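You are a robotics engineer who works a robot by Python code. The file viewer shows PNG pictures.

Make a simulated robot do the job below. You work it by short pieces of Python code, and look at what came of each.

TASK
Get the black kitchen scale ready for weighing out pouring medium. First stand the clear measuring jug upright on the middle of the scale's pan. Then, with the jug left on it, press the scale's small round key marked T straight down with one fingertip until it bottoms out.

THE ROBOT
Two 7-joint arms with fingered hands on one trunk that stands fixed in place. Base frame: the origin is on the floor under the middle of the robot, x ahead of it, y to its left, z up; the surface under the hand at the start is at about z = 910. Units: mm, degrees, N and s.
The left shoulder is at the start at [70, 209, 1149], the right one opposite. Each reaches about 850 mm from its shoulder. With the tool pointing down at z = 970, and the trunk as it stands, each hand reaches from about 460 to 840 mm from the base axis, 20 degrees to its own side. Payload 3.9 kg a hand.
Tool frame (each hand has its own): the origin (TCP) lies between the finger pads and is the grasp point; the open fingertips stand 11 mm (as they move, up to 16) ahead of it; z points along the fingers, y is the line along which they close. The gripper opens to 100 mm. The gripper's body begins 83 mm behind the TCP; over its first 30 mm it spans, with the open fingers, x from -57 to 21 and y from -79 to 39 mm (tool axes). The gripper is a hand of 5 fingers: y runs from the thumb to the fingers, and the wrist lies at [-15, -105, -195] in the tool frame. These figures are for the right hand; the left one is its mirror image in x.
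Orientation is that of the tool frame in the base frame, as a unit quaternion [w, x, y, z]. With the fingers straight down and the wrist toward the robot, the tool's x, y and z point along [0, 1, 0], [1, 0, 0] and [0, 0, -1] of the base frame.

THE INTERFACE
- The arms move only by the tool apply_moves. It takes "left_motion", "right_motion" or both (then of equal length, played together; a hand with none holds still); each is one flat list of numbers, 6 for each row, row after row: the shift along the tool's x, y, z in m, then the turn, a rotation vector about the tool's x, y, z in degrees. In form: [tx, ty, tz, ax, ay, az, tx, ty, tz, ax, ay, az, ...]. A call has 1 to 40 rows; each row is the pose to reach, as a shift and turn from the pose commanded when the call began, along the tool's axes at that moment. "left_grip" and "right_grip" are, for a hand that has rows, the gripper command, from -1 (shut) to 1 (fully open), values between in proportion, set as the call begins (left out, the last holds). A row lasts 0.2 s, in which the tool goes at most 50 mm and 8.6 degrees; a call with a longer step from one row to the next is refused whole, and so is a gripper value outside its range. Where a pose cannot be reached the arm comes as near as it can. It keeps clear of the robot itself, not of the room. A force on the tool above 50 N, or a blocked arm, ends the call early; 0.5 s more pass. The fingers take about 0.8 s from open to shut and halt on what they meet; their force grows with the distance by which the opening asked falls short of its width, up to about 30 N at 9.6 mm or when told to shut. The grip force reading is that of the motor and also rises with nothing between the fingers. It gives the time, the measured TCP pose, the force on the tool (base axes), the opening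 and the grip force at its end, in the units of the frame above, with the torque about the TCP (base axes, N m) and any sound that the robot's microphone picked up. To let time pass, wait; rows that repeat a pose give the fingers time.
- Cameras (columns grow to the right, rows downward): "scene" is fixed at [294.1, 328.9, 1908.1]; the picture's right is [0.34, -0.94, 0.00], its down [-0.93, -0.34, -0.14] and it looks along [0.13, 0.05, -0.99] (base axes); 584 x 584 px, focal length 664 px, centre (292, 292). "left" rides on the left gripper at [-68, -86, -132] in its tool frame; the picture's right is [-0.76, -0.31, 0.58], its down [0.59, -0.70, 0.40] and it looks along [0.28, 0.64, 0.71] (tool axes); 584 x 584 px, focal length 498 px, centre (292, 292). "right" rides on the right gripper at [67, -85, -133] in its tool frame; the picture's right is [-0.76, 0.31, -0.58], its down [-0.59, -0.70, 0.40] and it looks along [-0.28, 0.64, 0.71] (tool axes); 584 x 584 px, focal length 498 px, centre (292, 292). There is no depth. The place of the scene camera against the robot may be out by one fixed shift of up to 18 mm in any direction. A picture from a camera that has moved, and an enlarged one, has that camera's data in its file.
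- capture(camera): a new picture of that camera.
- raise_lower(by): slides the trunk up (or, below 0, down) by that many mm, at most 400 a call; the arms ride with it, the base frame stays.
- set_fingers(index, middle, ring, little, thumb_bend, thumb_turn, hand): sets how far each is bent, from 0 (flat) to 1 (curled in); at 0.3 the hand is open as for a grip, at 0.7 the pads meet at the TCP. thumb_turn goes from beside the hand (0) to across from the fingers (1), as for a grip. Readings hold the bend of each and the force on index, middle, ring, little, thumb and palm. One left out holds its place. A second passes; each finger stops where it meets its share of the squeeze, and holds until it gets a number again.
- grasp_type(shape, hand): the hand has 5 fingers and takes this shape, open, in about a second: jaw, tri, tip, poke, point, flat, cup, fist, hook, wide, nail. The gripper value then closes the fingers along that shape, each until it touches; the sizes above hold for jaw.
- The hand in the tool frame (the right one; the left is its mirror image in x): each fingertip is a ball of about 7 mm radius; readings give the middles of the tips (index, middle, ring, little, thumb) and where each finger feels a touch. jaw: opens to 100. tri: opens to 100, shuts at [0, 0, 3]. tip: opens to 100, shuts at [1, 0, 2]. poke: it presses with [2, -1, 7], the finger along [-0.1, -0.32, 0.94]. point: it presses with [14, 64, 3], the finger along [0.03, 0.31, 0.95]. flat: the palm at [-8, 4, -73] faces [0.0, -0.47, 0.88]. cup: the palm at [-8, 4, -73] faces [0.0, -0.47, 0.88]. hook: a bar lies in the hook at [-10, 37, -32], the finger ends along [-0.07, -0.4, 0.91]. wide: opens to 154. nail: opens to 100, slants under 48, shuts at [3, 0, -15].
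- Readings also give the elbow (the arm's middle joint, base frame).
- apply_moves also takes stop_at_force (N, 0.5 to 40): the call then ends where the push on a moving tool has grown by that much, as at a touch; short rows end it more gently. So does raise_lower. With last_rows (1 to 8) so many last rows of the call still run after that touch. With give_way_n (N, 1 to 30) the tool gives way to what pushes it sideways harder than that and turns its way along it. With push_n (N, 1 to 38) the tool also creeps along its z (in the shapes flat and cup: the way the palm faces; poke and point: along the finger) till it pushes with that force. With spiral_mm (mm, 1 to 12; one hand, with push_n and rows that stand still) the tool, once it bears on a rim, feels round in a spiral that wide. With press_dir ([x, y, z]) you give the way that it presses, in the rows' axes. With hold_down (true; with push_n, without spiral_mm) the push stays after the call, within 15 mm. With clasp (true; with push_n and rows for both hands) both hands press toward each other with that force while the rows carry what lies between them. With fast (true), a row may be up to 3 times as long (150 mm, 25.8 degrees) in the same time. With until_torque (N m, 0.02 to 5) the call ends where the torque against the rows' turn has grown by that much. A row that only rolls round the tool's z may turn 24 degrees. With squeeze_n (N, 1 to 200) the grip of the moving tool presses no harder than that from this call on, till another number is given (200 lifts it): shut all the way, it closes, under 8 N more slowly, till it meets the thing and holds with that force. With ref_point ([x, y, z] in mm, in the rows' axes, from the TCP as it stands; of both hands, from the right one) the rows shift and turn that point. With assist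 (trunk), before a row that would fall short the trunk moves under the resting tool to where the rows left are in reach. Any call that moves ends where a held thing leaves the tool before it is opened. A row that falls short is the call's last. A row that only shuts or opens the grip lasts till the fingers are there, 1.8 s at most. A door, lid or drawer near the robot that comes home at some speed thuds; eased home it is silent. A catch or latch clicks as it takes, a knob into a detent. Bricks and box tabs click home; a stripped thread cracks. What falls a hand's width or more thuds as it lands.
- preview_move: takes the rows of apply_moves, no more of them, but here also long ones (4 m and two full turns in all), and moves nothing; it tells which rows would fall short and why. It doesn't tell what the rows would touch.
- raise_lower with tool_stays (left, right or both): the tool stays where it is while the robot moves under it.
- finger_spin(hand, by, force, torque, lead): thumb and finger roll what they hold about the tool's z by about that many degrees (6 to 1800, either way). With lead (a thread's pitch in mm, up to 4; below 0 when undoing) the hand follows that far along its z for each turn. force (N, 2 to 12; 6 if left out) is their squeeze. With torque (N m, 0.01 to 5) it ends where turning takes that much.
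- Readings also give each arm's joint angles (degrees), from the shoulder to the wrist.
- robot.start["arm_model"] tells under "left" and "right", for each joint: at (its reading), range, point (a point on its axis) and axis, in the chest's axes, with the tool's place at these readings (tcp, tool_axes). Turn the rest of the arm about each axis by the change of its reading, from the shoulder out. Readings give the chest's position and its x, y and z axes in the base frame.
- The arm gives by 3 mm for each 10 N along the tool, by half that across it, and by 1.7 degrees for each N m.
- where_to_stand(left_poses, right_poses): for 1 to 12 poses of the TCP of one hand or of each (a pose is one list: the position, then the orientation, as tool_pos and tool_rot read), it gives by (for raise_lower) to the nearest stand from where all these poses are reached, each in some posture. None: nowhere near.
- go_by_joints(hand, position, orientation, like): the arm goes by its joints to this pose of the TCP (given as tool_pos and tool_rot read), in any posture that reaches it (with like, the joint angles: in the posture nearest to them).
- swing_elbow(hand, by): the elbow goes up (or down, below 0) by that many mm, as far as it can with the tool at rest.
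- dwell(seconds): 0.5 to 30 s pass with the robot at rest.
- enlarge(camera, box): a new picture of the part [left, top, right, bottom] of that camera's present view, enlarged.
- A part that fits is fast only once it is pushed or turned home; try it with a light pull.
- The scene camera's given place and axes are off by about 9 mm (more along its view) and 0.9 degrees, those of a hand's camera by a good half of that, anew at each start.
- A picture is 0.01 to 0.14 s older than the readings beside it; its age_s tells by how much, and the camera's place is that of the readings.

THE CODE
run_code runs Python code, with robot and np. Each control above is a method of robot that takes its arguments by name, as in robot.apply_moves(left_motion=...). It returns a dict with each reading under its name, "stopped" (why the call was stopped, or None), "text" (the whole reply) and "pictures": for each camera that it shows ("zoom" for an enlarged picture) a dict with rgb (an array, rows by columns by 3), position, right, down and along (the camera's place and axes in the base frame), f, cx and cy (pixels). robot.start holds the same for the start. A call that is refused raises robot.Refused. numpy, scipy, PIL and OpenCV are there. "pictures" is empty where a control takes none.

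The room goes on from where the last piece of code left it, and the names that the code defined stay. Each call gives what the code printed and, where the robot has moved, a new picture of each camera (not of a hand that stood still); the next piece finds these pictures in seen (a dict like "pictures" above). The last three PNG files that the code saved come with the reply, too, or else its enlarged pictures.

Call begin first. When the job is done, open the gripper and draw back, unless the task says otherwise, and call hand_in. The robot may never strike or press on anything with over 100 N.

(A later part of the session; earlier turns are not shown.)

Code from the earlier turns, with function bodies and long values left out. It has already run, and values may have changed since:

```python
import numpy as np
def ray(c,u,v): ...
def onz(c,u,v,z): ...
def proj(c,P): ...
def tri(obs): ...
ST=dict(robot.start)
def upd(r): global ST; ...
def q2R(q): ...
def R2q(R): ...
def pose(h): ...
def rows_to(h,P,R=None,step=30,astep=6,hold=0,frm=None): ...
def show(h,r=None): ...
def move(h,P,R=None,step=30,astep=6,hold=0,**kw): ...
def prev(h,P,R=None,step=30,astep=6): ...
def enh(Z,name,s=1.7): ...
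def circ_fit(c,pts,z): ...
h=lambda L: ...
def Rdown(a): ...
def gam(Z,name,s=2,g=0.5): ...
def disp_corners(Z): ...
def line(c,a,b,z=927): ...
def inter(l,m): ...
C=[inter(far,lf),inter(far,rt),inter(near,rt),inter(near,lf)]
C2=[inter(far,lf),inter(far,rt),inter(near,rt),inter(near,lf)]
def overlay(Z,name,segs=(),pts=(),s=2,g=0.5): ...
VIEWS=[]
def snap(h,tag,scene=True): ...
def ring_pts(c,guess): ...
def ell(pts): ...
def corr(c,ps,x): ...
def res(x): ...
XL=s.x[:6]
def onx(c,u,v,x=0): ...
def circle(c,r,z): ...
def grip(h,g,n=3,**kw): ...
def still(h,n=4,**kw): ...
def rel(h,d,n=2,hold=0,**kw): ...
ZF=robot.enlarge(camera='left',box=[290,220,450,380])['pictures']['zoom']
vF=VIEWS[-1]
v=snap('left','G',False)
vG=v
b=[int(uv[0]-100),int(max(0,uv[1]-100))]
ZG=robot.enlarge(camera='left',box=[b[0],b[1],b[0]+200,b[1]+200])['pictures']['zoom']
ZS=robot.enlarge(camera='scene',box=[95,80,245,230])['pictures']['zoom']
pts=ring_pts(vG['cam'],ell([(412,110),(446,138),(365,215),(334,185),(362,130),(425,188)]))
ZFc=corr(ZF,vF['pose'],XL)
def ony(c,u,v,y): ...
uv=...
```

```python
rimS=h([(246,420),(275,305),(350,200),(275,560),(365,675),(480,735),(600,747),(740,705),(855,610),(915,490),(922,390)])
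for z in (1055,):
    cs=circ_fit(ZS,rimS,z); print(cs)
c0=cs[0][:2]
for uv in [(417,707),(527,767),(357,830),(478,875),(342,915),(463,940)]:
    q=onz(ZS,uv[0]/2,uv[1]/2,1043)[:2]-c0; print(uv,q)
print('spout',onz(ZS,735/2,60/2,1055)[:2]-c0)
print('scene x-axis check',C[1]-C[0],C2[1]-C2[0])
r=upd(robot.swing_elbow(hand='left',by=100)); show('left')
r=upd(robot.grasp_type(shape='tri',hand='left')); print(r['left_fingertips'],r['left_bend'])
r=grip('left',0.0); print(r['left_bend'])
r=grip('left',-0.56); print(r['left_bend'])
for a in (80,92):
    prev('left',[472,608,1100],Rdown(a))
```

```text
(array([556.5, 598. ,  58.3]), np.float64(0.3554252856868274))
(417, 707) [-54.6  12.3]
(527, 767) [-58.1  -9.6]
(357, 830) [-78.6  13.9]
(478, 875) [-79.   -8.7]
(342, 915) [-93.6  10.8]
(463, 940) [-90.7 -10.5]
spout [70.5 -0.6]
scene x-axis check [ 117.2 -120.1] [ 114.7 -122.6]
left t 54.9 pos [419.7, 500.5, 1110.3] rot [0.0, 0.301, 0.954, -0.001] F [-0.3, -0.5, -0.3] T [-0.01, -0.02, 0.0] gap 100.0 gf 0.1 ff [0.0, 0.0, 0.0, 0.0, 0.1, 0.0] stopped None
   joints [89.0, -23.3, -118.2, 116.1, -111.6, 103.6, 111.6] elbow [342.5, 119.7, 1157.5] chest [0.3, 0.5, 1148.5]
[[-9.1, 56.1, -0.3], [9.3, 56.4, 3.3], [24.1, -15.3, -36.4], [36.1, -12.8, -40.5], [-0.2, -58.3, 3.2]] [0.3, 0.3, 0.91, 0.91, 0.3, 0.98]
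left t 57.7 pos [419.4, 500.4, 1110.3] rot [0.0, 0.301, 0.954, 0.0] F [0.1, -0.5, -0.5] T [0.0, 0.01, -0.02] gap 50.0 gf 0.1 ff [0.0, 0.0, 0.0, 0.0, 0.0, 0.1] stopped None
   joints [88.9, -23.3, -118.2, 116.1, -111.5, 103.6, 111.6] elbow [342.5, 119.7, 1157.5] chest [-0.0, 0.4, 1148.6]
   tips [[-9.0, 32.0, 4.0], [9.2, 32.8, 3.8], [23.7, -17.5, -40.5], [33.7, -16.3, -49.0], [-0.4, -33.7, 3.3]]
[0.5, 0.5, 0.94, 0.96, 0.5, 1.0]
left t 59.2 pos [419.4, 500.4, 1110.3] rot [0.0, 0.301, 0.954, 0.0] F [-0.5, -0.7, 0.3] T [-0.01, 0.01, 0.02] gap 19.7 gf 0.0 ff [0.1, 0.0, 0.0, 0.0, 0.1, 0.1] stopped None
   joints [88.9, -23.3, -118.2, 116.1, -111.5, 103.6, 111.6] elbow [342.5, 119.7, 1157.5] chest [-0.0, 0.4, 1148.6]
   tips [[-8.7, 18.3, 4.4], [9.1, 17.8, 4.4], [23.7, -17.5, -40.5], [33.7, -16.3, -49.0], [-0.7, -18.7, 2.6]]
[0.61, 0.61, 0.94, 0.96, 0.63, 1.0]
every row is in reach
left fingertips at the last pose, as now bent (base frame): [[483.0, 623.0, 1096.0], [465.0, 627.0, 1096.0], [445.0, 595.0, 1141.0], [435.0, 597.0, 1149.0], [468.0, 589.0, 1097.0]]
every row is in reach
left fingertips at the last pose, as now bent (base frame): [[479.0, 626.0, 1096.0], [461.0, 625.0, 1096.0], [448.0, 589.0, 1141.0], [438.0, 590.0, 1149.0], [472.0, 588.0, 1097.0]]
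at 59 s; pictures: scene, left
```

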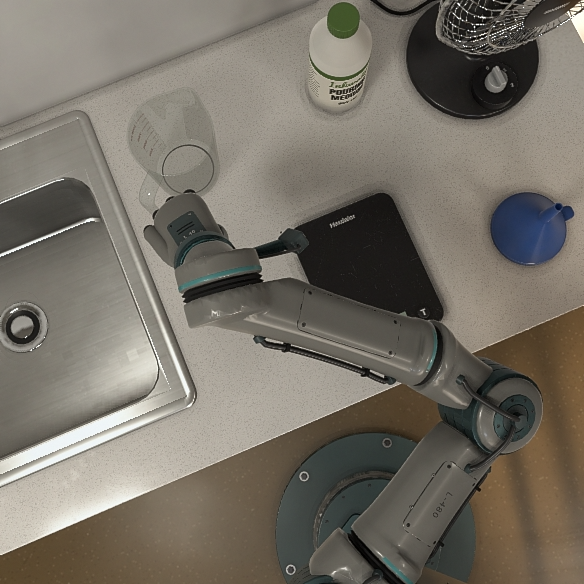

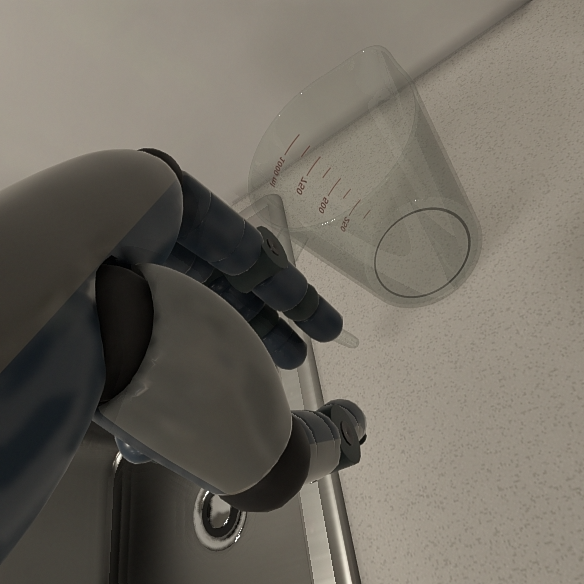

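```python
J=np.array([546.5,611.5,1055.]); Rg=Rdown(90)
Pg=np.array([J[0]-78,J[1],1045.5])
r=move('left',[Pg[0],Pg[1],1115],Rg,left_grip=-0.12)
r=move('left',[Pg[0],Pg[1],1072],Rg,step=15,hold=3,stop_at_force=3)
v=snap('left','H',False)
def hmodel(J,az=180):
    e=np.array([np.cos(np.radians(az)),np.sin(np.radians(az)),0]); t=np.array([-e[1],e[0],0]); o=np.array([J[0],J[1],0])
    top=[(58,1047),(83,1047),(92,1044),(99,1036),(101,1025),(98,948)];bot=[(58,1039),(82,1039),(87,1037),(91,1032),(93,1024),(90,948)]
    return [([o+e*r_+t*s+[0,0,z] for r_,z in pr],col) for pr,col in((top,'lime'),(bot,'magenta')) for s in(-11,11)]
def check(v,box,name='a.png',XLc=None):
    Z=robot.enlarge(camera='left',box=box)['pictures']['zoom']; cc=corr(Z,v['pose'],XL if XLc is None else XLc); p,R=v['pose']
    overlay(cc,name,[(circle(J,60,1055),'yellow'),(circle(J,40.6,909),'cyan')]+hmodel(J),[(p+R@t,'red',str(i)) for i,t in enumerate(v['tips'])],g=0.7)
    return Z
ZH=check(v,[270,270,510,510]); enh(ZH,'b.png',2)
```

```text
left t 60.9 pos [469.0, 611.4, 1115.1] rot [-0.004, -0.001, 1.0, 0.0] F [0.4, -0.6, 0.3] T [0.04, 0.0, -0.01] gap 41.5 gf 0.0 ff [0.1, 0.1, 0.1, 0.1, 0.1, 0.0] stopped None
   joints [83.5, 0.3, -124.6, 81.9, -118.5, 105.1, 158.3] elbow [356.4, 234.5, 1135.1] chest [0.1, 0.2, 1148.6]
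left t 63.3 pos [466.7, 611.4, 1071.9] rot [0.001, 0.0, 1.0, 0.001] F [-0.7, -0.1, 0.1] T [0.01, 0.0, 0.0] gap 41.5 gf 0.2 ff [0.0, 0.0, 0.0, 0.0, 0.1, 0.0] stopped None
   joints [77.9, -1.6, -122.5, 86.3, -113.1, 101.4, 160.3] elbow [358.0, 226.0, 1101.3] chest [-0.2, -0.1, 1148.6]
at 63 s; pictures: scene, left, a.png, b.png
```

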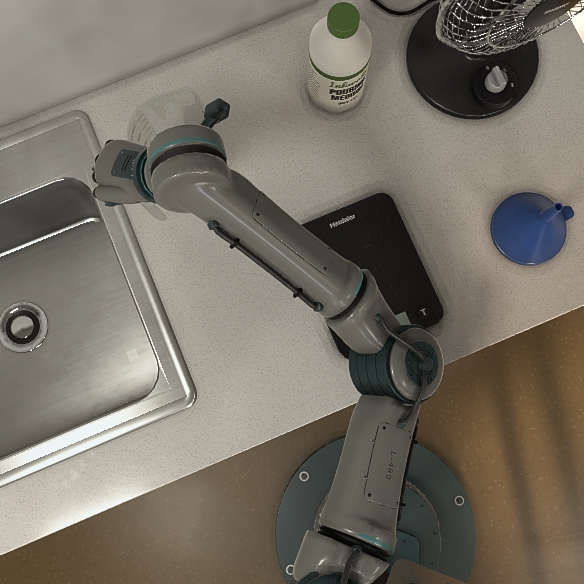

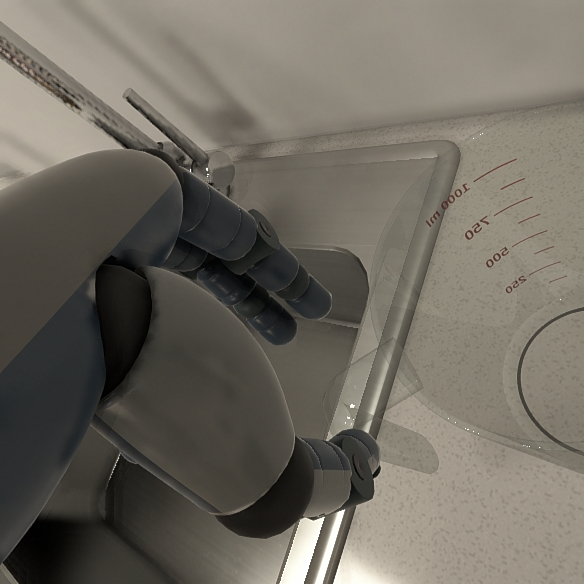

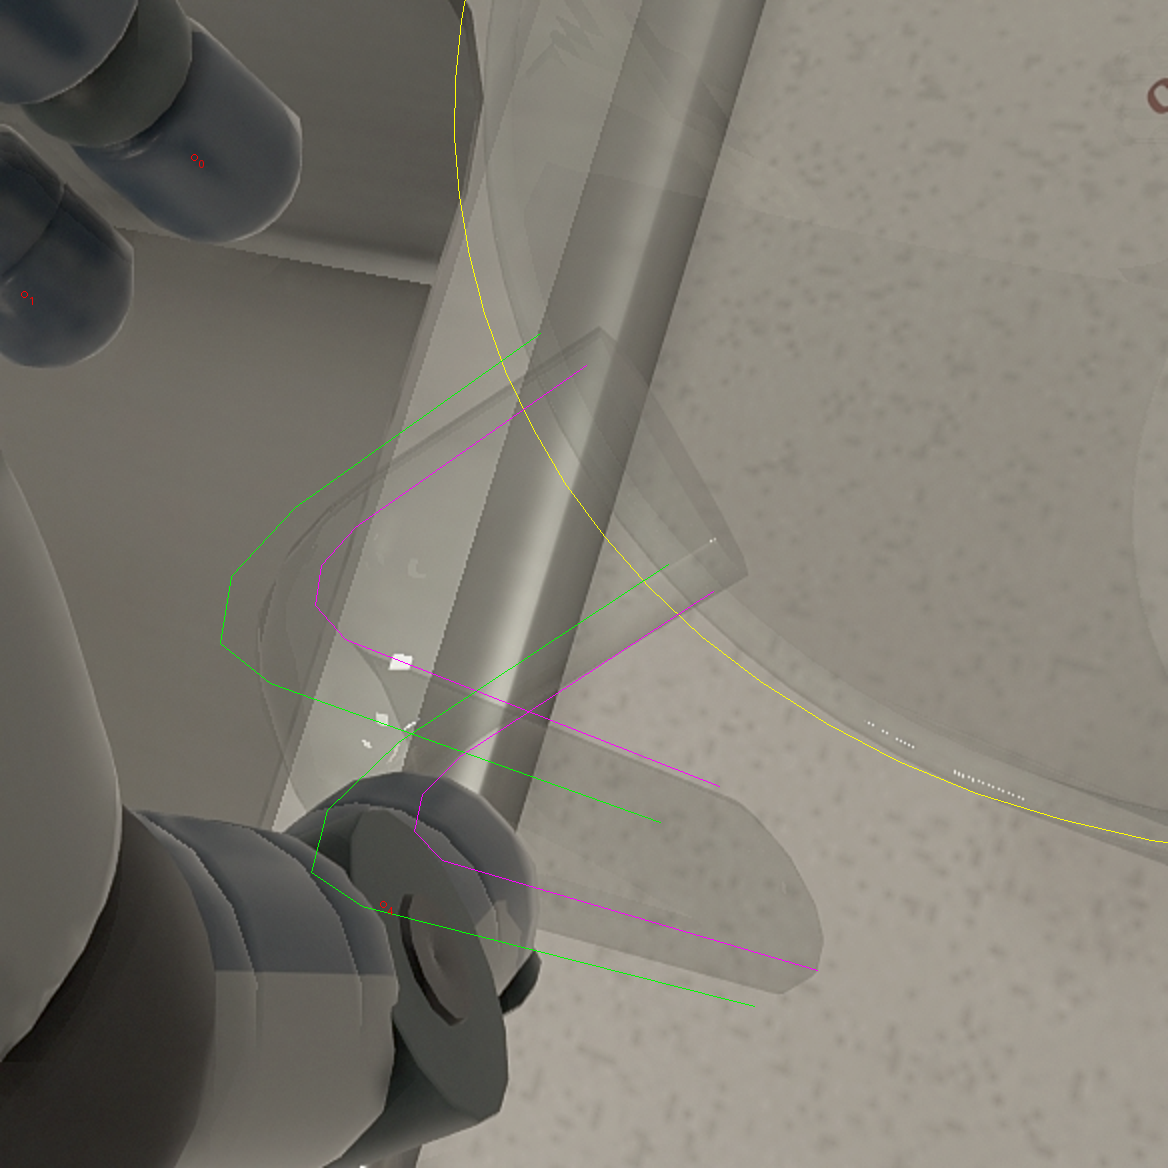

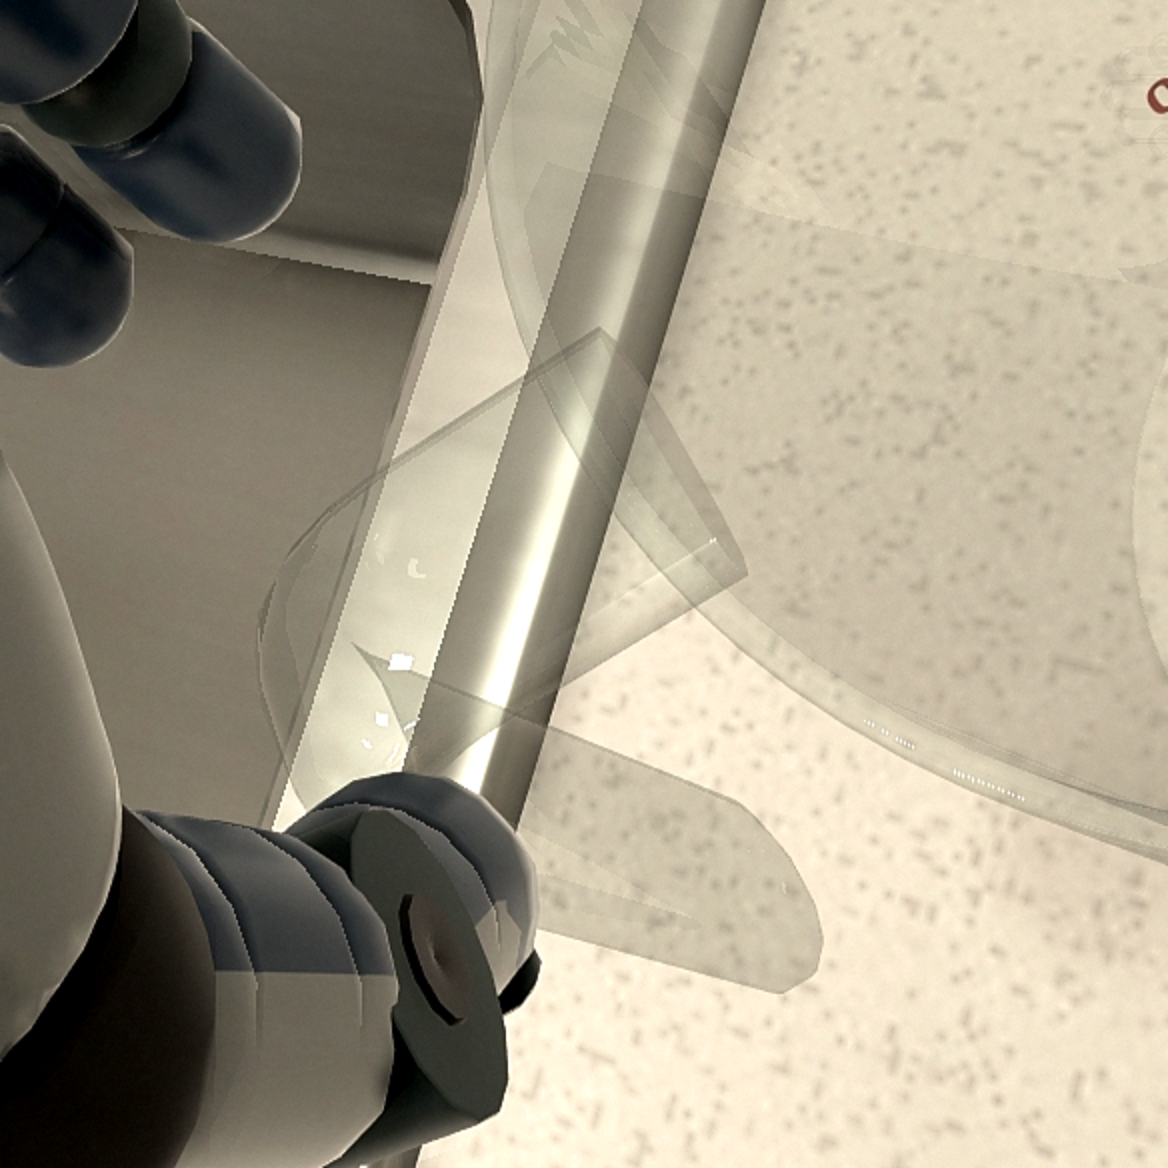

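```python
J=np.array([547.5,611.5,1054.5])
Pg=np.array([470,611.5,1045.5])
r=move('left',Pg,Rg,step=6,hold=3,stop_at_force=2.5)
r=still('left',3)
p,R=pose('left')
if np.linalg.norm(p-Pg)>0.8: r=rel('left',Pg-p,n=1,hold=3)
v=snap('left','I',False)
ZI=check(v,[240,240,480,480]); enh(ZI,'b.png',2)
```

```text
left t 65.1 pos [471.9, 611.6, 1045.5] rot [0.001, 0.0, 1.0, 0.001] F [-0.3, -0.1, 0.0] T [-0.01, -0.02, -0.02] gap 41.5 gf 0.1 ff [0.1, 0.1, 0.0, 0.0, 0.1, 0.0] stopped None
   joints [74.7, -2.4, -121.4, 87.1, -110.2, 99.3, 162.5] elbow [354.7, 222.5, 1088.9] chest [-0.2, -0.1, 1148.6]
left pos [471.9, 611.6, 1045.5] meanF [-0.04, 0.02, -0.11] T [0.0, 0.03, 0.02] gap 41.5 gf 0.1 ff [0.0, 0.0, 0.0, 0.0, 0.0, 0.1] touch None None
left pos [468.9, 610.3, 1045.2] F [-0.44, -0.33, 0.21] T [0.02, -0.02, 0.0] gap 41.5 gf 0.0 ff [0.0, 0.0, 0.0, 0.0, 0.0, 0.0] touch None None []
at 67 s; pictures: scene, left, a.png, b.png
```

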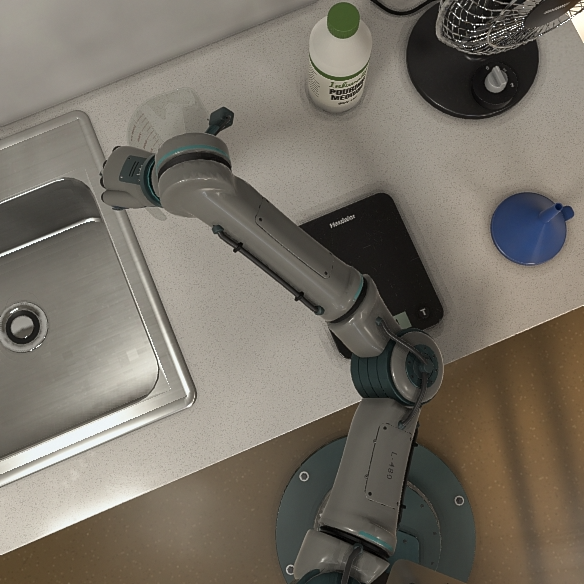

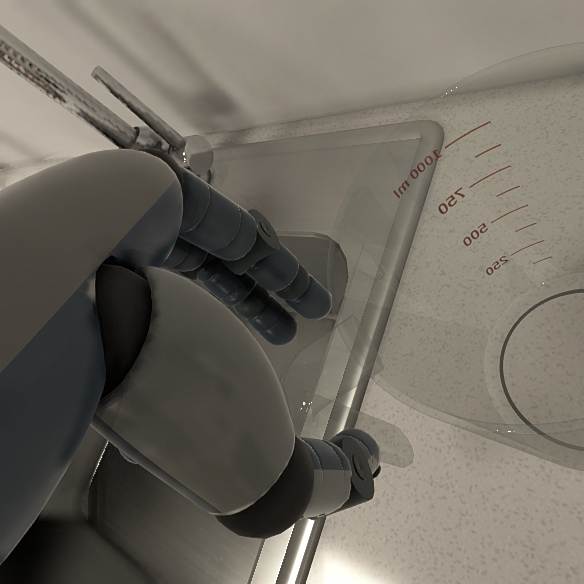

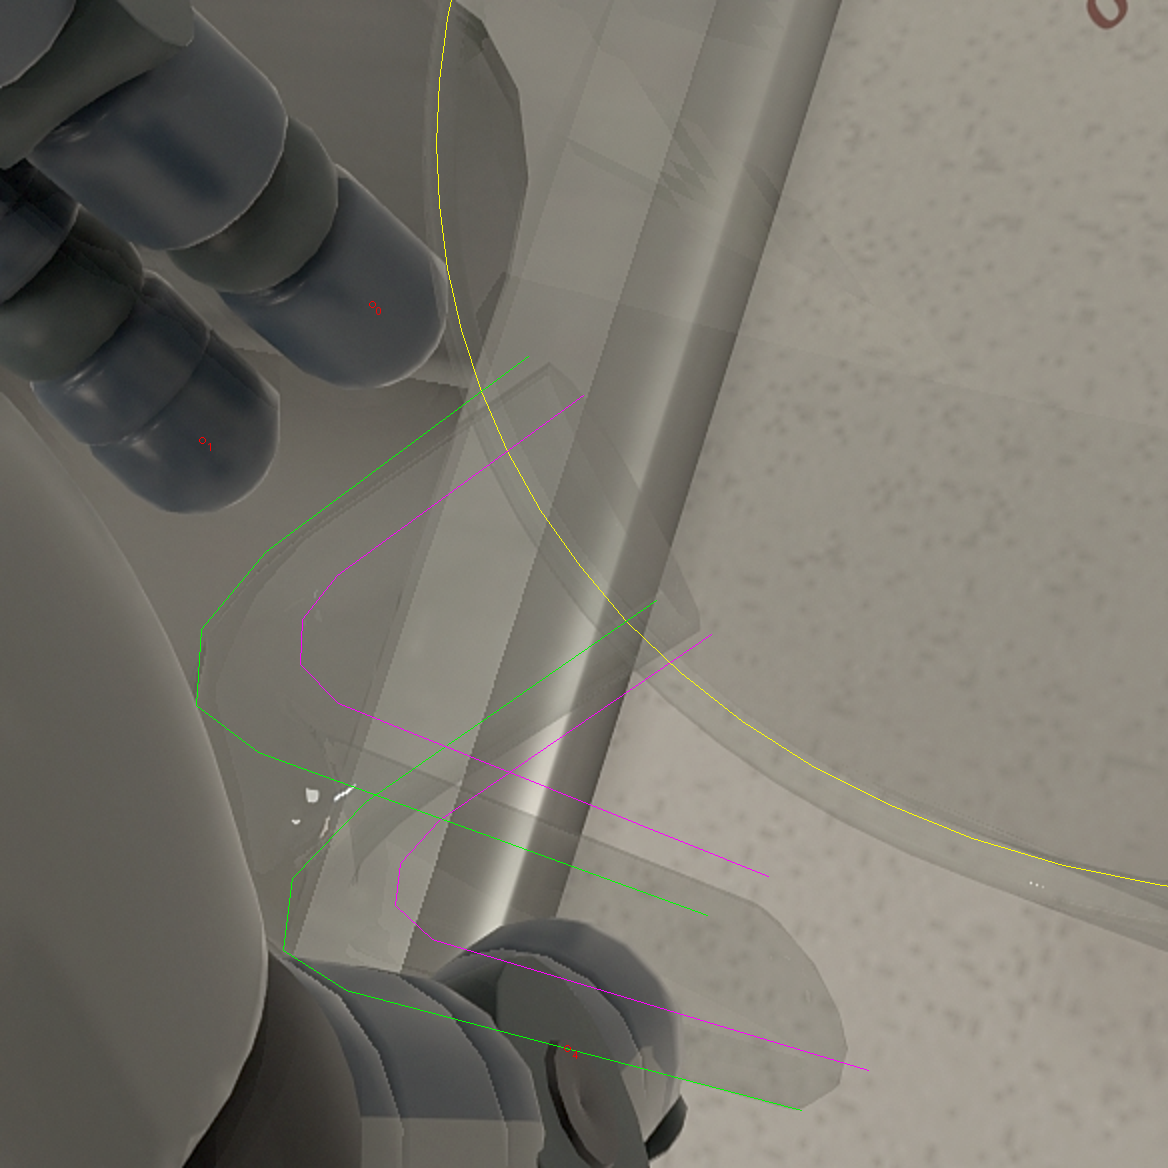

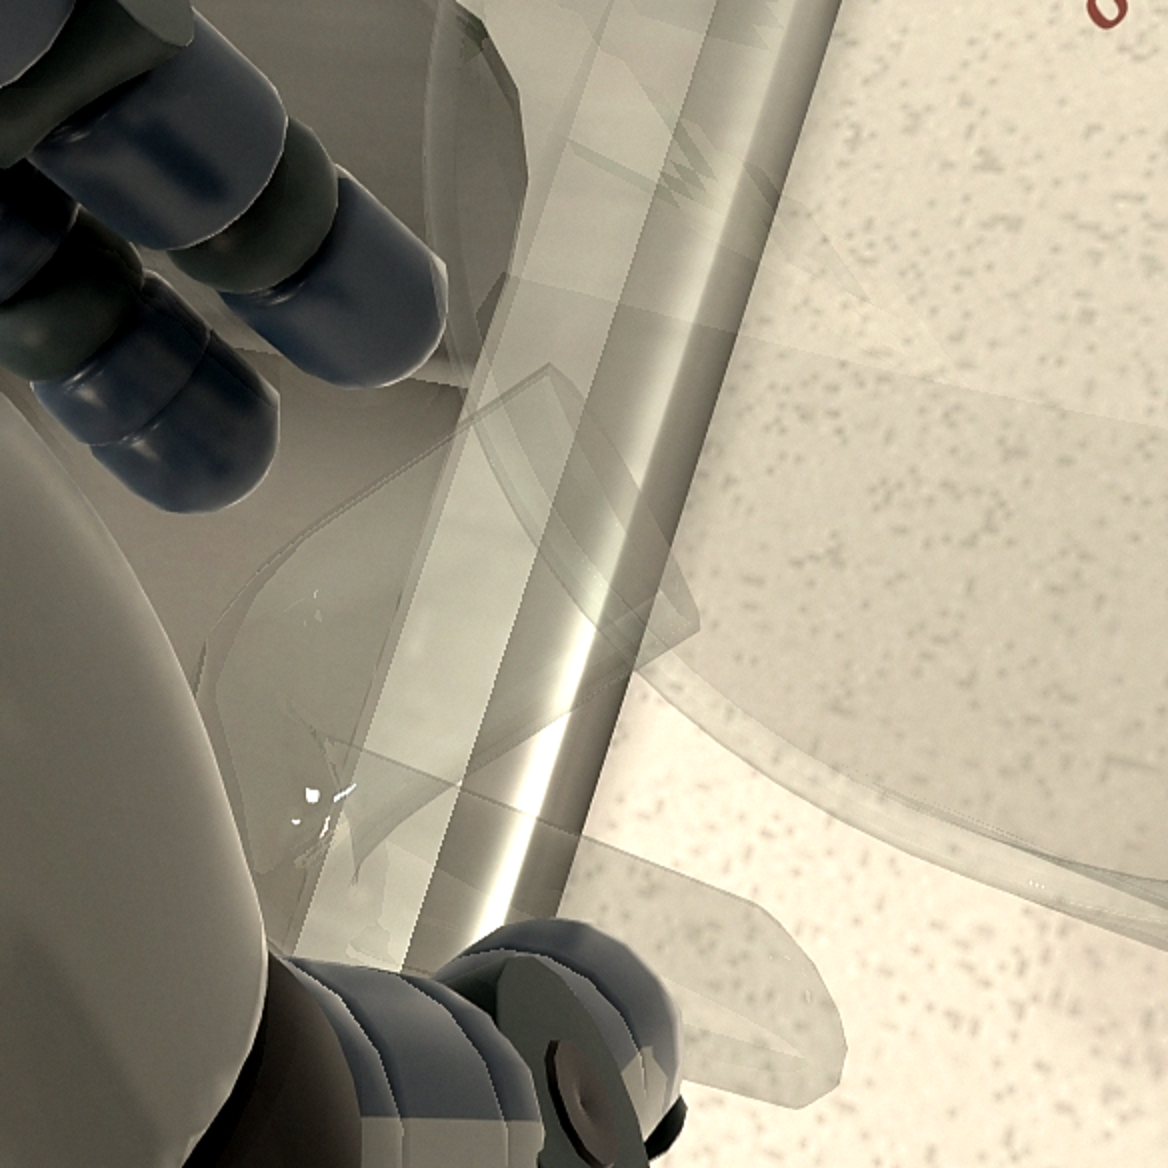

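```python
r=grip('left',-1,6,squeeze_n=7); print(r.get('left_touch'))
r=still('left',4)
v=snap('left','J',False)
ZJ=robot.enlarge(camera='left',box=[240,240,480,480])['pictures']['zoom']; enh(ZJ,'b.png',2)
```

```text
left t 69.4 pos [469.0, 610.4, 1045.2] rot [0.001, -0.002, 1.0, 0.0] F [-0.2, 0.0, -1.4] T [-0.04, 0.02, 0.04] gap 15.6 gf 7.0 ff [4.5, 3.1, 0.0, 0.0, 7.3, 0.1] stopped None
   joints [74.7, -2.6, -121.4, 87.5, -110.2, 99.3, 162.3] elbow [352.4, 221.2, 1086.7] chest [-0.2, 0.0, 1148.6]
   tips [[-8.9, 15.8, 4.6], [9.2, 15.6, 4.5], [23.1, -19.7, -53.8], [32.2, -16.3, -63.1], [0.3, -18.0, 3.2]]
[[-8.5, 9.7, 3.9], [9.1, 10.6, 4.3], None, None, [0.5, -12.2, 3.6]]
left pos [469.0, 610.4, 1045.2] meanF [0.08, 0.11, 0.45] T [0.0, 0.01, 0.01] gap 15.6 gf 7.4 ff [4.6, 3.0, 0.0, 0.0, 7.3, 0.0] touch [[-9.6, 9.5, 4.5], [9.1, 10.0, 3.7], None, None, [0.1, -12.2, 3.1]] None
at 70 s; pictures: scene, left, b.png
```

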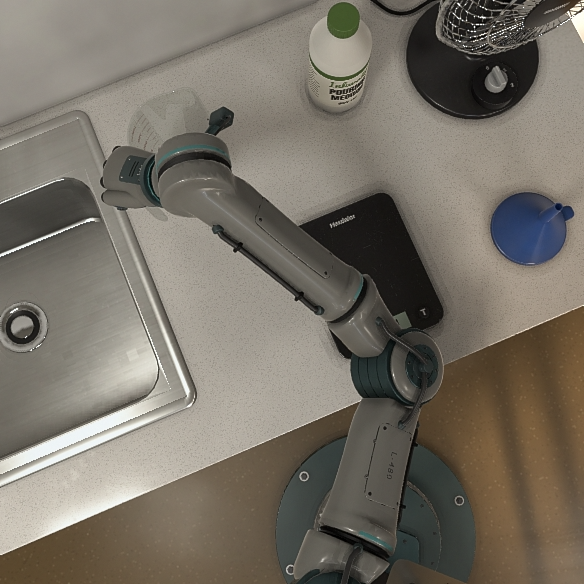

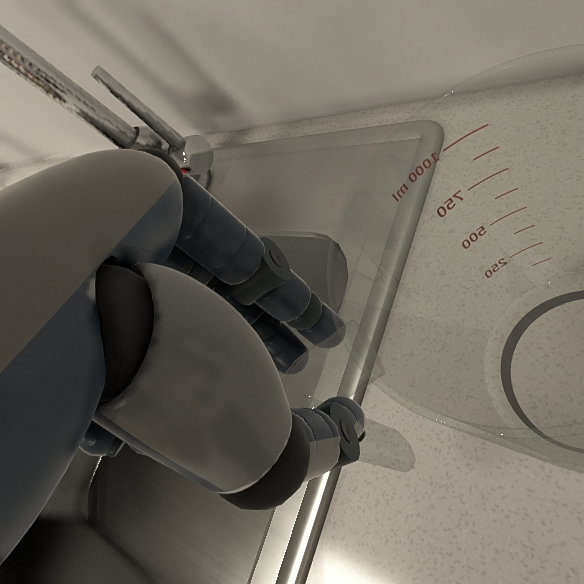

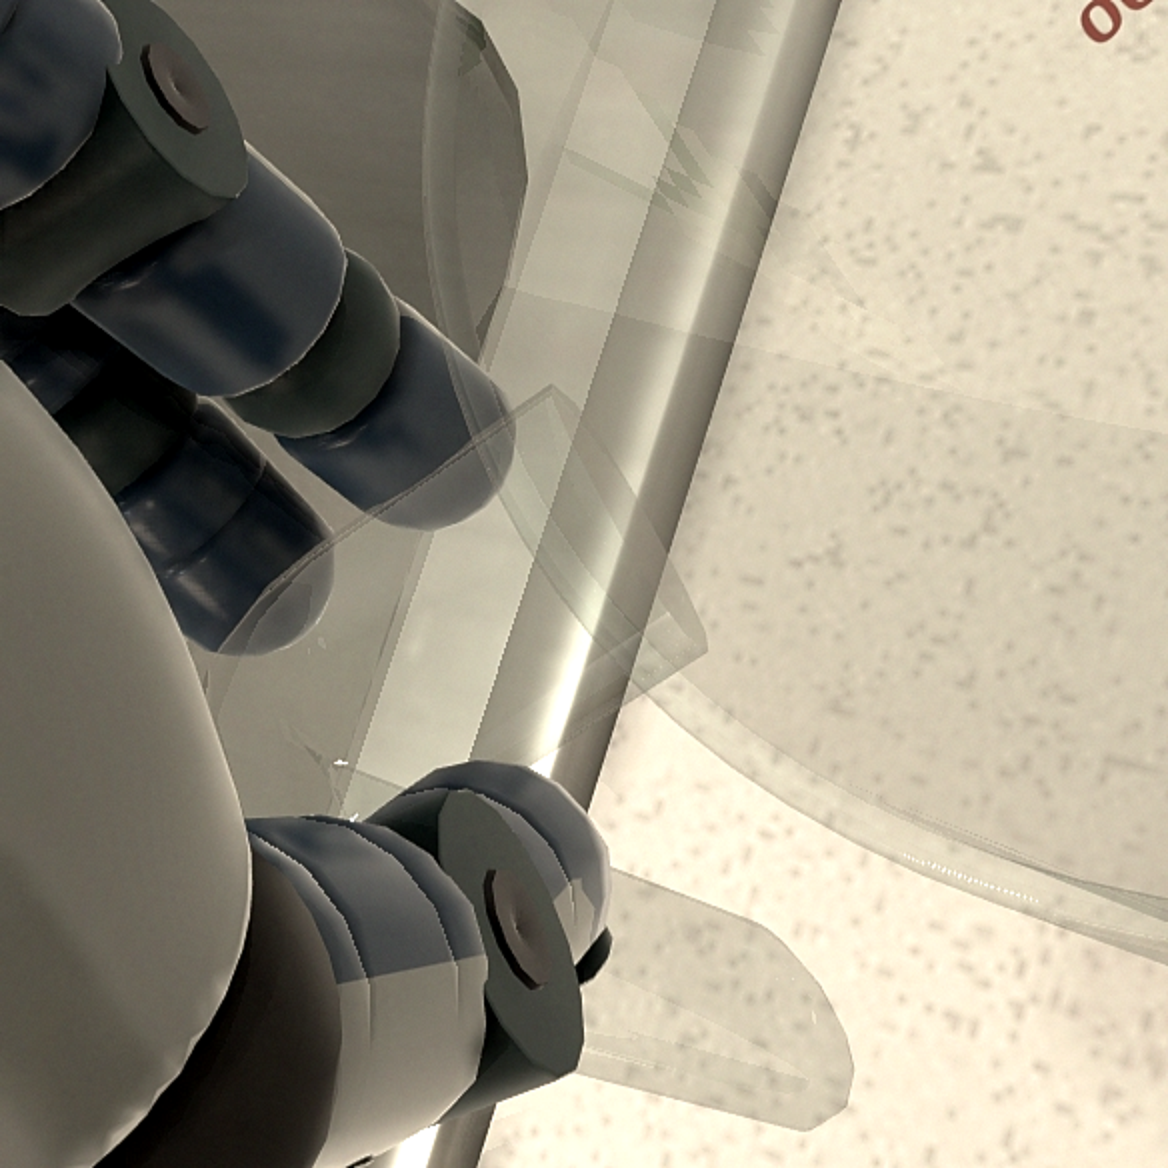

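```python
r=grip('left',-1,5,squeeze_n=30); print(r.get('left_touch'))
r=still('left',4)
vK=snap('left','K',False)
for i in range(3):
    r=rel('left',[0,0,4],n=3,hold=4)
    if r['stopped']: break
vL=snap('left','L',False)
gam(vK['cam'],'a.png',1,0.7)
```

```text
left t 71.4 pos [469.1, 610.5, 1045.0] rot [0.0, -0.002, 1.0, 0.0] F [-0.4, 0.2, 0.7] T [0.0, 0.02, 0.02] gap 9.5 gf 29.8 ff [13.9, 15.6, 0.0, 0.0, 29.3, 0.0] stopped None
   joints [74.7, -2.5, -121.4, 87.4, -110.2, 99.3, 162.3] elbow [352.4, 221.2, 1086.7] chest [-0.2, -0.1, 1148.6]
   tips [[-11.3, 12.6, 3.3], [7.9, 15.3, 3.8], [23.3, -19.5, -55.3], [31.7, -18.0, -61.8], [-0.2, -16.0, 2.1]]
[[-12.2, 9.2, 3.1], [8.6, 11.3, 4.4], None, None, [-0.3, -12.1, 2.8]]
left pos [469.0, 610.5, 1044.9] meanF [0.26, 0.43, 0.02] T [0.0, 0.01, 0.01] gap 6.4 gf 29.8 ff [16.6, 14.7, 0.0, 0.0, 31.2, 0.0] touch [[-11.4, 7.0, 3.5], [6.9, 10.9, 3.8], None, None, [2.3, -13.5, 3.4]] None
left pos [469.0, 611.1, 1048.4] F [-0.1, 0.1, -0.67] T [0.05, 0.05, 0.03] gap 11.9 gf 29.9 ff [15.2, 15.8, 0.1, 0.0, 31.8, 0.0] touch [[-5.4, 12.5, 3.9], [8.8, 8.5, 2.8], None, None, [-5.1, -10.8, 1.3]] None []
left pos [468.5, 611.8, 1052.5] F [-0.04, -0.34, -0.57] T [0.05, -0.04, 0.05] gap 11.6 gf 29.6 ff [20.7, 11.1, 0.1, 0.1, 30.5, 0.0] touch [[-6.3, 13.5, 3.2], [4.5, 4.8, 1.2], None, None, [-9.9, -10.8, 2.2]] None []
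left pos [468.5, 611.3, 1057.3] F [0.36, -0.04, -0.6] T [0.04, 0.02, 0.07] gap 12.4 gf 30.0 ff [17.9, 12.7, 0.0, 0.0, 30.0, 0.0] touch [[-4.6, 12.1, 3.3], [9.1, 6.4, 3.1], None, None, [-3.3, -12.1, 2.4]] None []
at 78 s; pictures: scene, left, a.png
```

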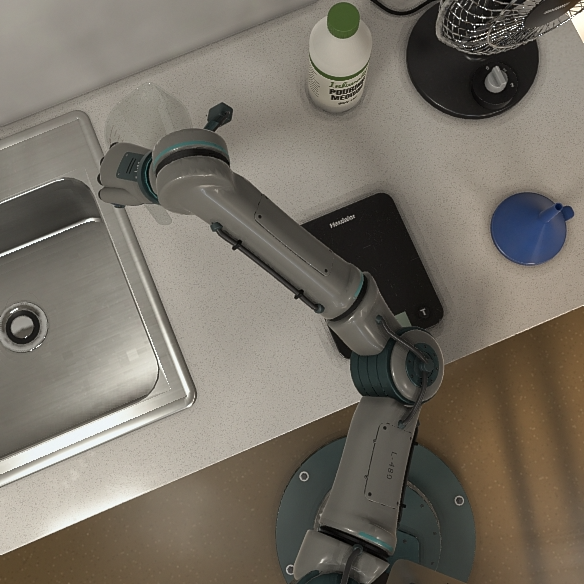

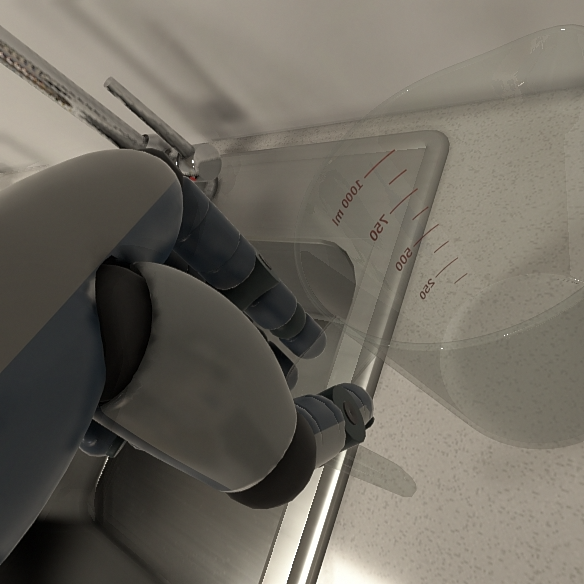

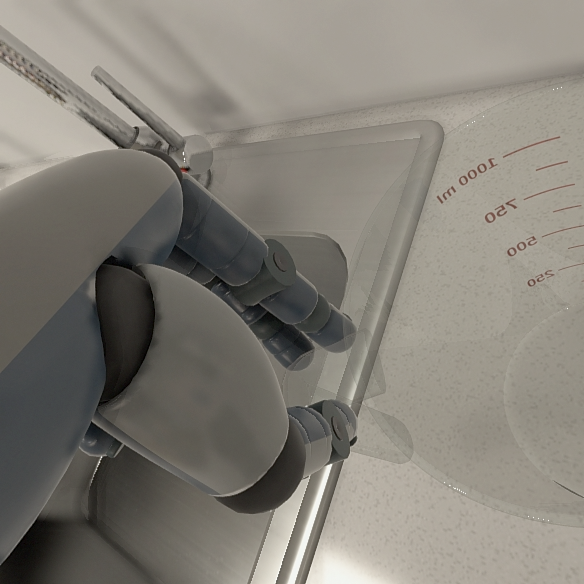

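```python
for i in range(4):
    r=still('left',3,squeeze_n=15)
vM=snap('left','M',False); gam(vM['cam'],'a.png',2,0.7)
```

```text
left pos [468.5, 611.3, 1057.1] meanF [0.0, -0.12, -0.61] T [-0.02, 0.02, -0.01] gap 12.1 gf 15.3 ff [6.2, 8.7, 0.1, 0.0, 15.2, 0.0] touch [[-9.6, 7.7, 3.4], [8.6, 10.6, 3.1], None, None, [3.4, -13.1, 2.7]] None
left pos [468.6, 611.3, 1056.9] meanF [-0.07, 0.21, -0.43] T [0.01, 0.01, -0.07] gap 13.2 gf 15.1 ff [6.8, 7.9, 0.0, 0.0, 14.7, 0.1] touch [[-8.6, 8.9, 3.5], [8.6, 10.1, 3.2], None, None, [0.8, -12.6, 3.3]] None
left pos [468.6, 611.3, 1056.9] meanF [0.21, -0.16, -0.74] T [-0.01, 0.02, -0.03] gap 13.2 gf 15.5 ff [7.6, 6.9, 0.0, 0.0, 14.8, 0.1] touch [[-9.2, 9.5, 3.1], [9.0, 9.7, 3.1], None, None, [0.4, -13.4, 3.3]] None
left pos [468.6, 611.3, 1057.0] meanF [-0.02, -0.17, -0.56] T [-0.03, 0.03, -0.01] gap 13.5 gf 15.3 ff [8.4, 6.5, 0.0, 0.0, 15.1, 0.0] touch [[-9.4, 9.1, 3.1], [7.6, 10.2, 2.6], None, None, [-0.7, -12.4, 2.8]] None
at 81 s; pictures: scene, a.png
```

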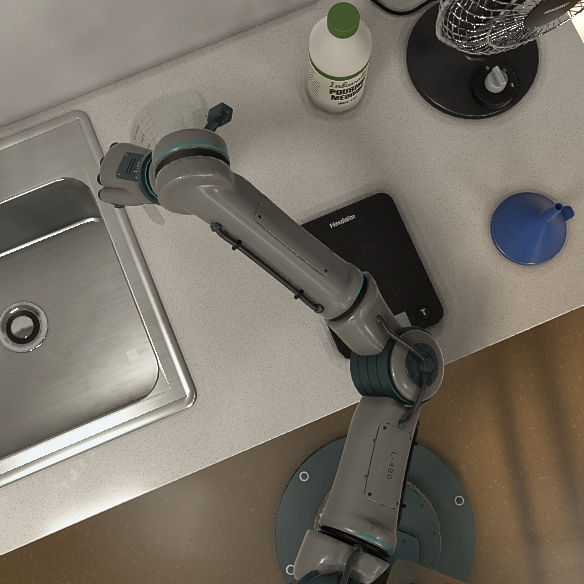

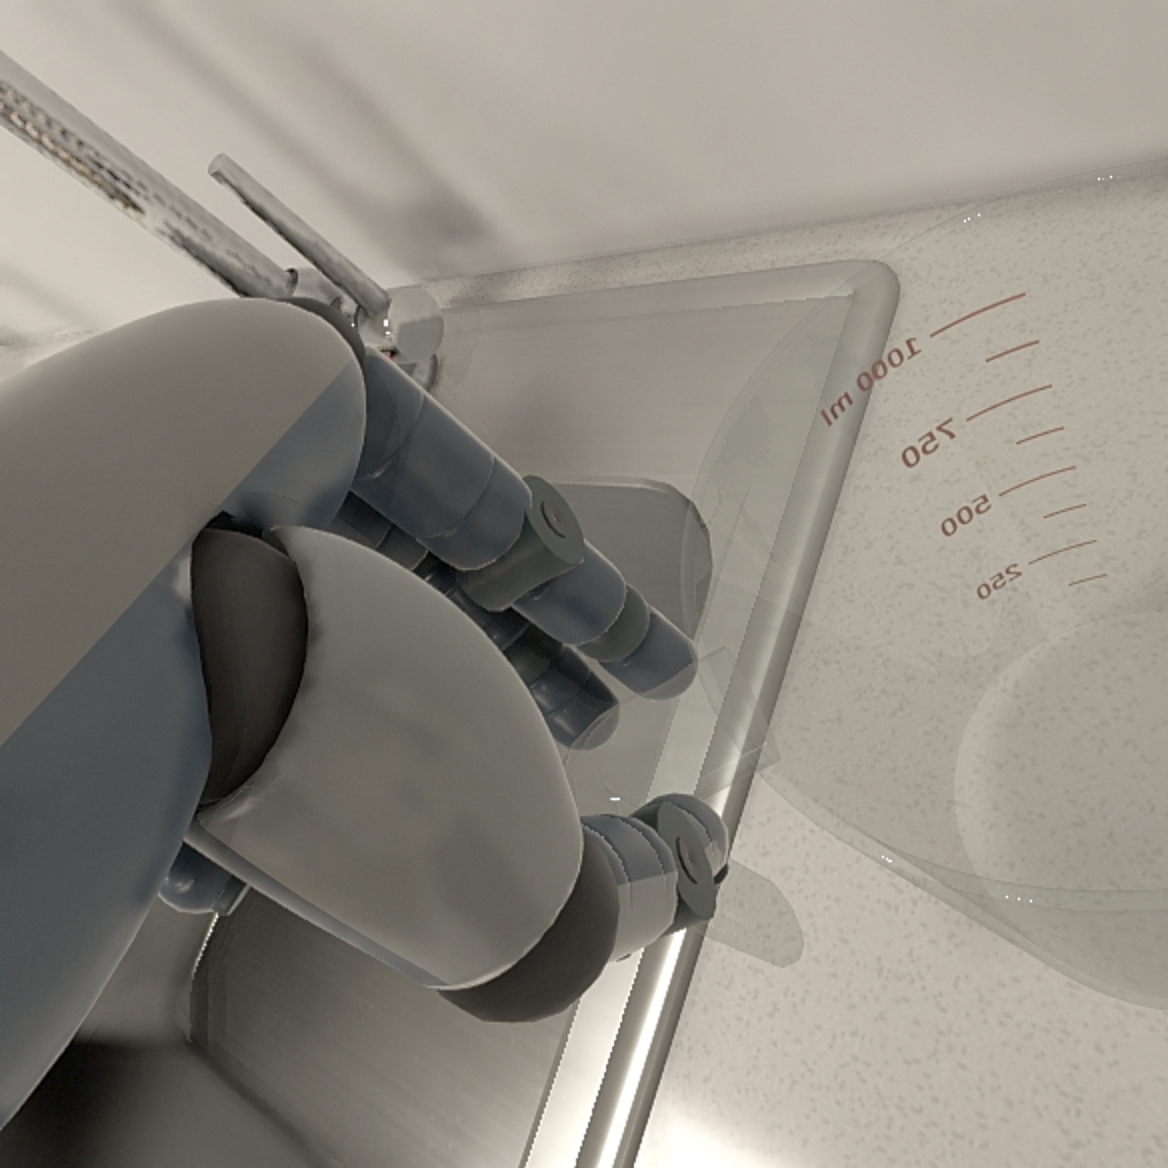

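```python
r=rel('left',[0,0,-11.5],n=8,hold=4,stop_at_force=3)
r=still('left',3,squeeze_n=5)
r=grip('left',-0.12,5)
vN=snap('left','N',False); gam(vN['cam'],'a.png',2,0.7)
```

```text
left pos [469.3, 610.5, 1045.6] F [-1.04, -0.54, 0.75] T [0.04, -0.09, -0.03] gap 13.5 gf 14.9 ff [8.9, 6.1, 0.0, 0.0, 15.4, 0.0] touch [[-8.4, 8.9, 3.8], [7.9, 9.5, 3.3], None, None, [-0.4, -12.8, 2.8]] None []
left pos [469.5, 610.5, 1045.4] meanF [-0.32, -0.32, 0.5] T [0.02, -0.03, -0.05] gap 17.1 gf 5.5 ff [3.0, 2.5, 0.0, 0.1, 6.0, 0.0] touch [[-9.5, 10.5, 3.4], [8.2, 9.3, 3.7], None, None, [-0.9, -12.2, 3.1]] None
left t 86.8 pos [469.4, 610.7, 1045.3] rot [0.001, -0.002, 1.0, 0.001] F [-0.4, 0.1, -0.6] T [0.02, -0.02, -0.04] gap 43.4 gf 0.1 ff [0.0, 0.0, 0.0, 0.0, 0.1, 0.1] stopped None
   joints [74.9, -2.5, -121.3, 87.3, -110.3, 99.1, 162.3] elbow [352.8, 219.7, 1087.9] chest [-0.2, -0.1, 1148.6]
   tips [[-8.9, 29.1, 4.7], [8.0, 28.9, 4.4], [23.5, -16.9, -40.8], [34.2, -15.4, -48.1], [0.3, -30.0, 2.8]]
at 87 s; pictures: scene, left, a.png
```

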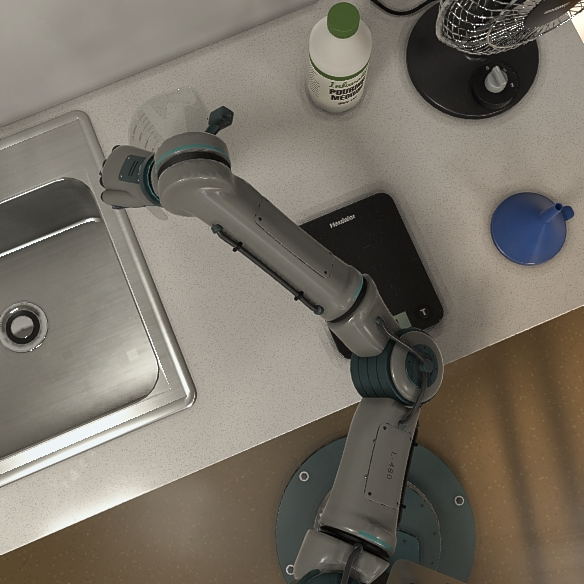

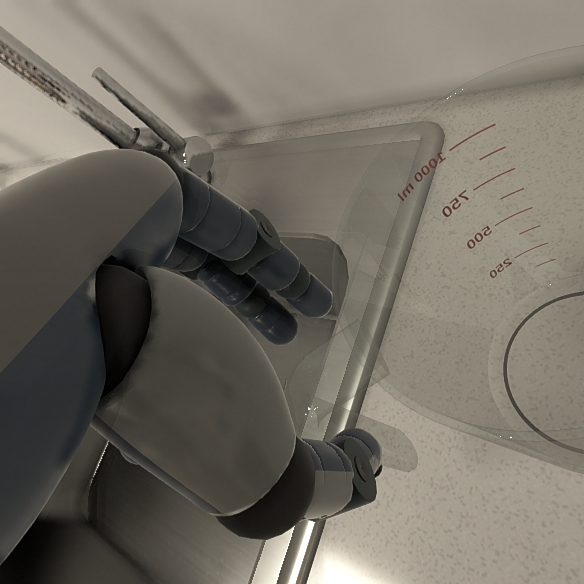

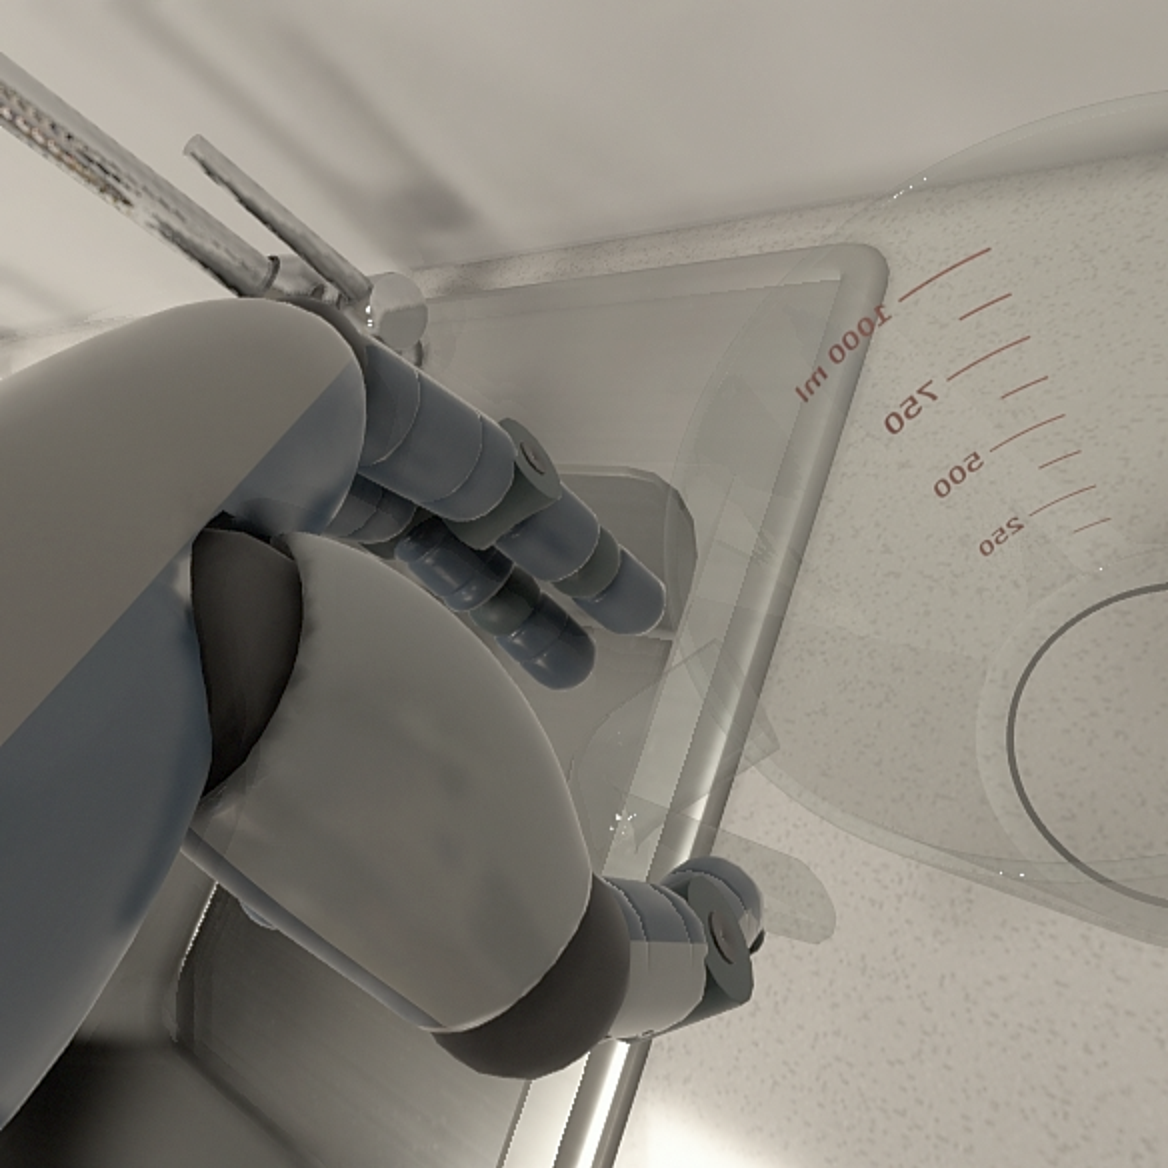

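```python
p,R=pose('left')
r=move('left',[p[0],p[1],1110],R,step=15,stop_at_force=3)
prev('left',[440,570,1130],Rdown(0))
r=move('left',[440,570,1130],Rdown(45))
r=move('left',[420,590,1130],Rdown(0),hold=3)
r=upd(robot.grasp_type(shape='tri',hand='left'))
r=upd(robot.set_fingers(hand='left',index=0.42,middle=0.42,thumb_bend=0.42,ring=0.15,little=0.1)); print(r['left_fingertips'],r['left_bend'],r['left_finger_gap'],r['left_shape'])
vO=snap('left','O')
```

```text
left t 89.8 pos [468.8, 612.0, 1111.7] rot [0.001, -0.002, 1.0, 0.001] F [-0.1, 0.4, -0.5] T [0.02, 0.0, -0.04] gap 43.4 gf 0.1 ff [0.0, 0.1, 0.0, 0.1, 0.1, 0.1] stopped None
   joints [83.2, 0.1, -124.4, 82.4, -117.8, 104.6, 158.7] elbow [358.1, 235.0, 1130.5] chest [-0.1, -0.3, 1146.2]
every row is in reach
left fingertips at the last pose, as now bent (base frame): [[469.0, 560.0, 1125.0], [469.0, 577.0, 1125.0], [423.0, 592.0, 1170.0], [424.0, 603.0, 1177.0], [410.0, 569.0, 1126.0]]
left t 91.9 pos [439.6, 569.0, 1129.1] rot [0.004, 0.385, 0.923, 0.0] F [0.8, -0.4, 0.0] T [-0.01, -0.04, 0.01] gap 43.4 gf 0.2 ff [0.0, 0.1, 0.0, 0.0, 0.0, 0.0] stopped None
   joints [96.0, -8.2, -112.9, 100.8, -106.1, 105.6, 100.5] elbow [354.1, 196.7, 1191.8] chest [-0.4, -0.6, 1150.9]
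left t 94.3 pos [418.4, 590.3, 1129.9] rot [0.0, 0.707, 0.707, 0.0] F [-0.7, 0.6, 0.3] T [0.0, 0.02, 0.0] gap 43.4 gf 0.0 ff [0.0, 0.1, 0.0, 0.0, 0.0, 0.0] stopped None
   joints [118.2, 6.2, -96.4, 86.0, -121.3, 119.2, 48.4] elbow [318.3, 270.7, 1284.6] chest [0.3, 0.1, 1147.8]
[[-6.2, 45.0, 3.2], [10.4, 49.7, 6.5], [25.5, -13.1, -31.3], [35.8, -13.3, -42.6], [-2.6, -47.4, 3.1]] [0.39, 0.35, 0.88, 0.92, 0.38, 0.98] 77.5 fingers
at 96 s; pictures: scene, left
```

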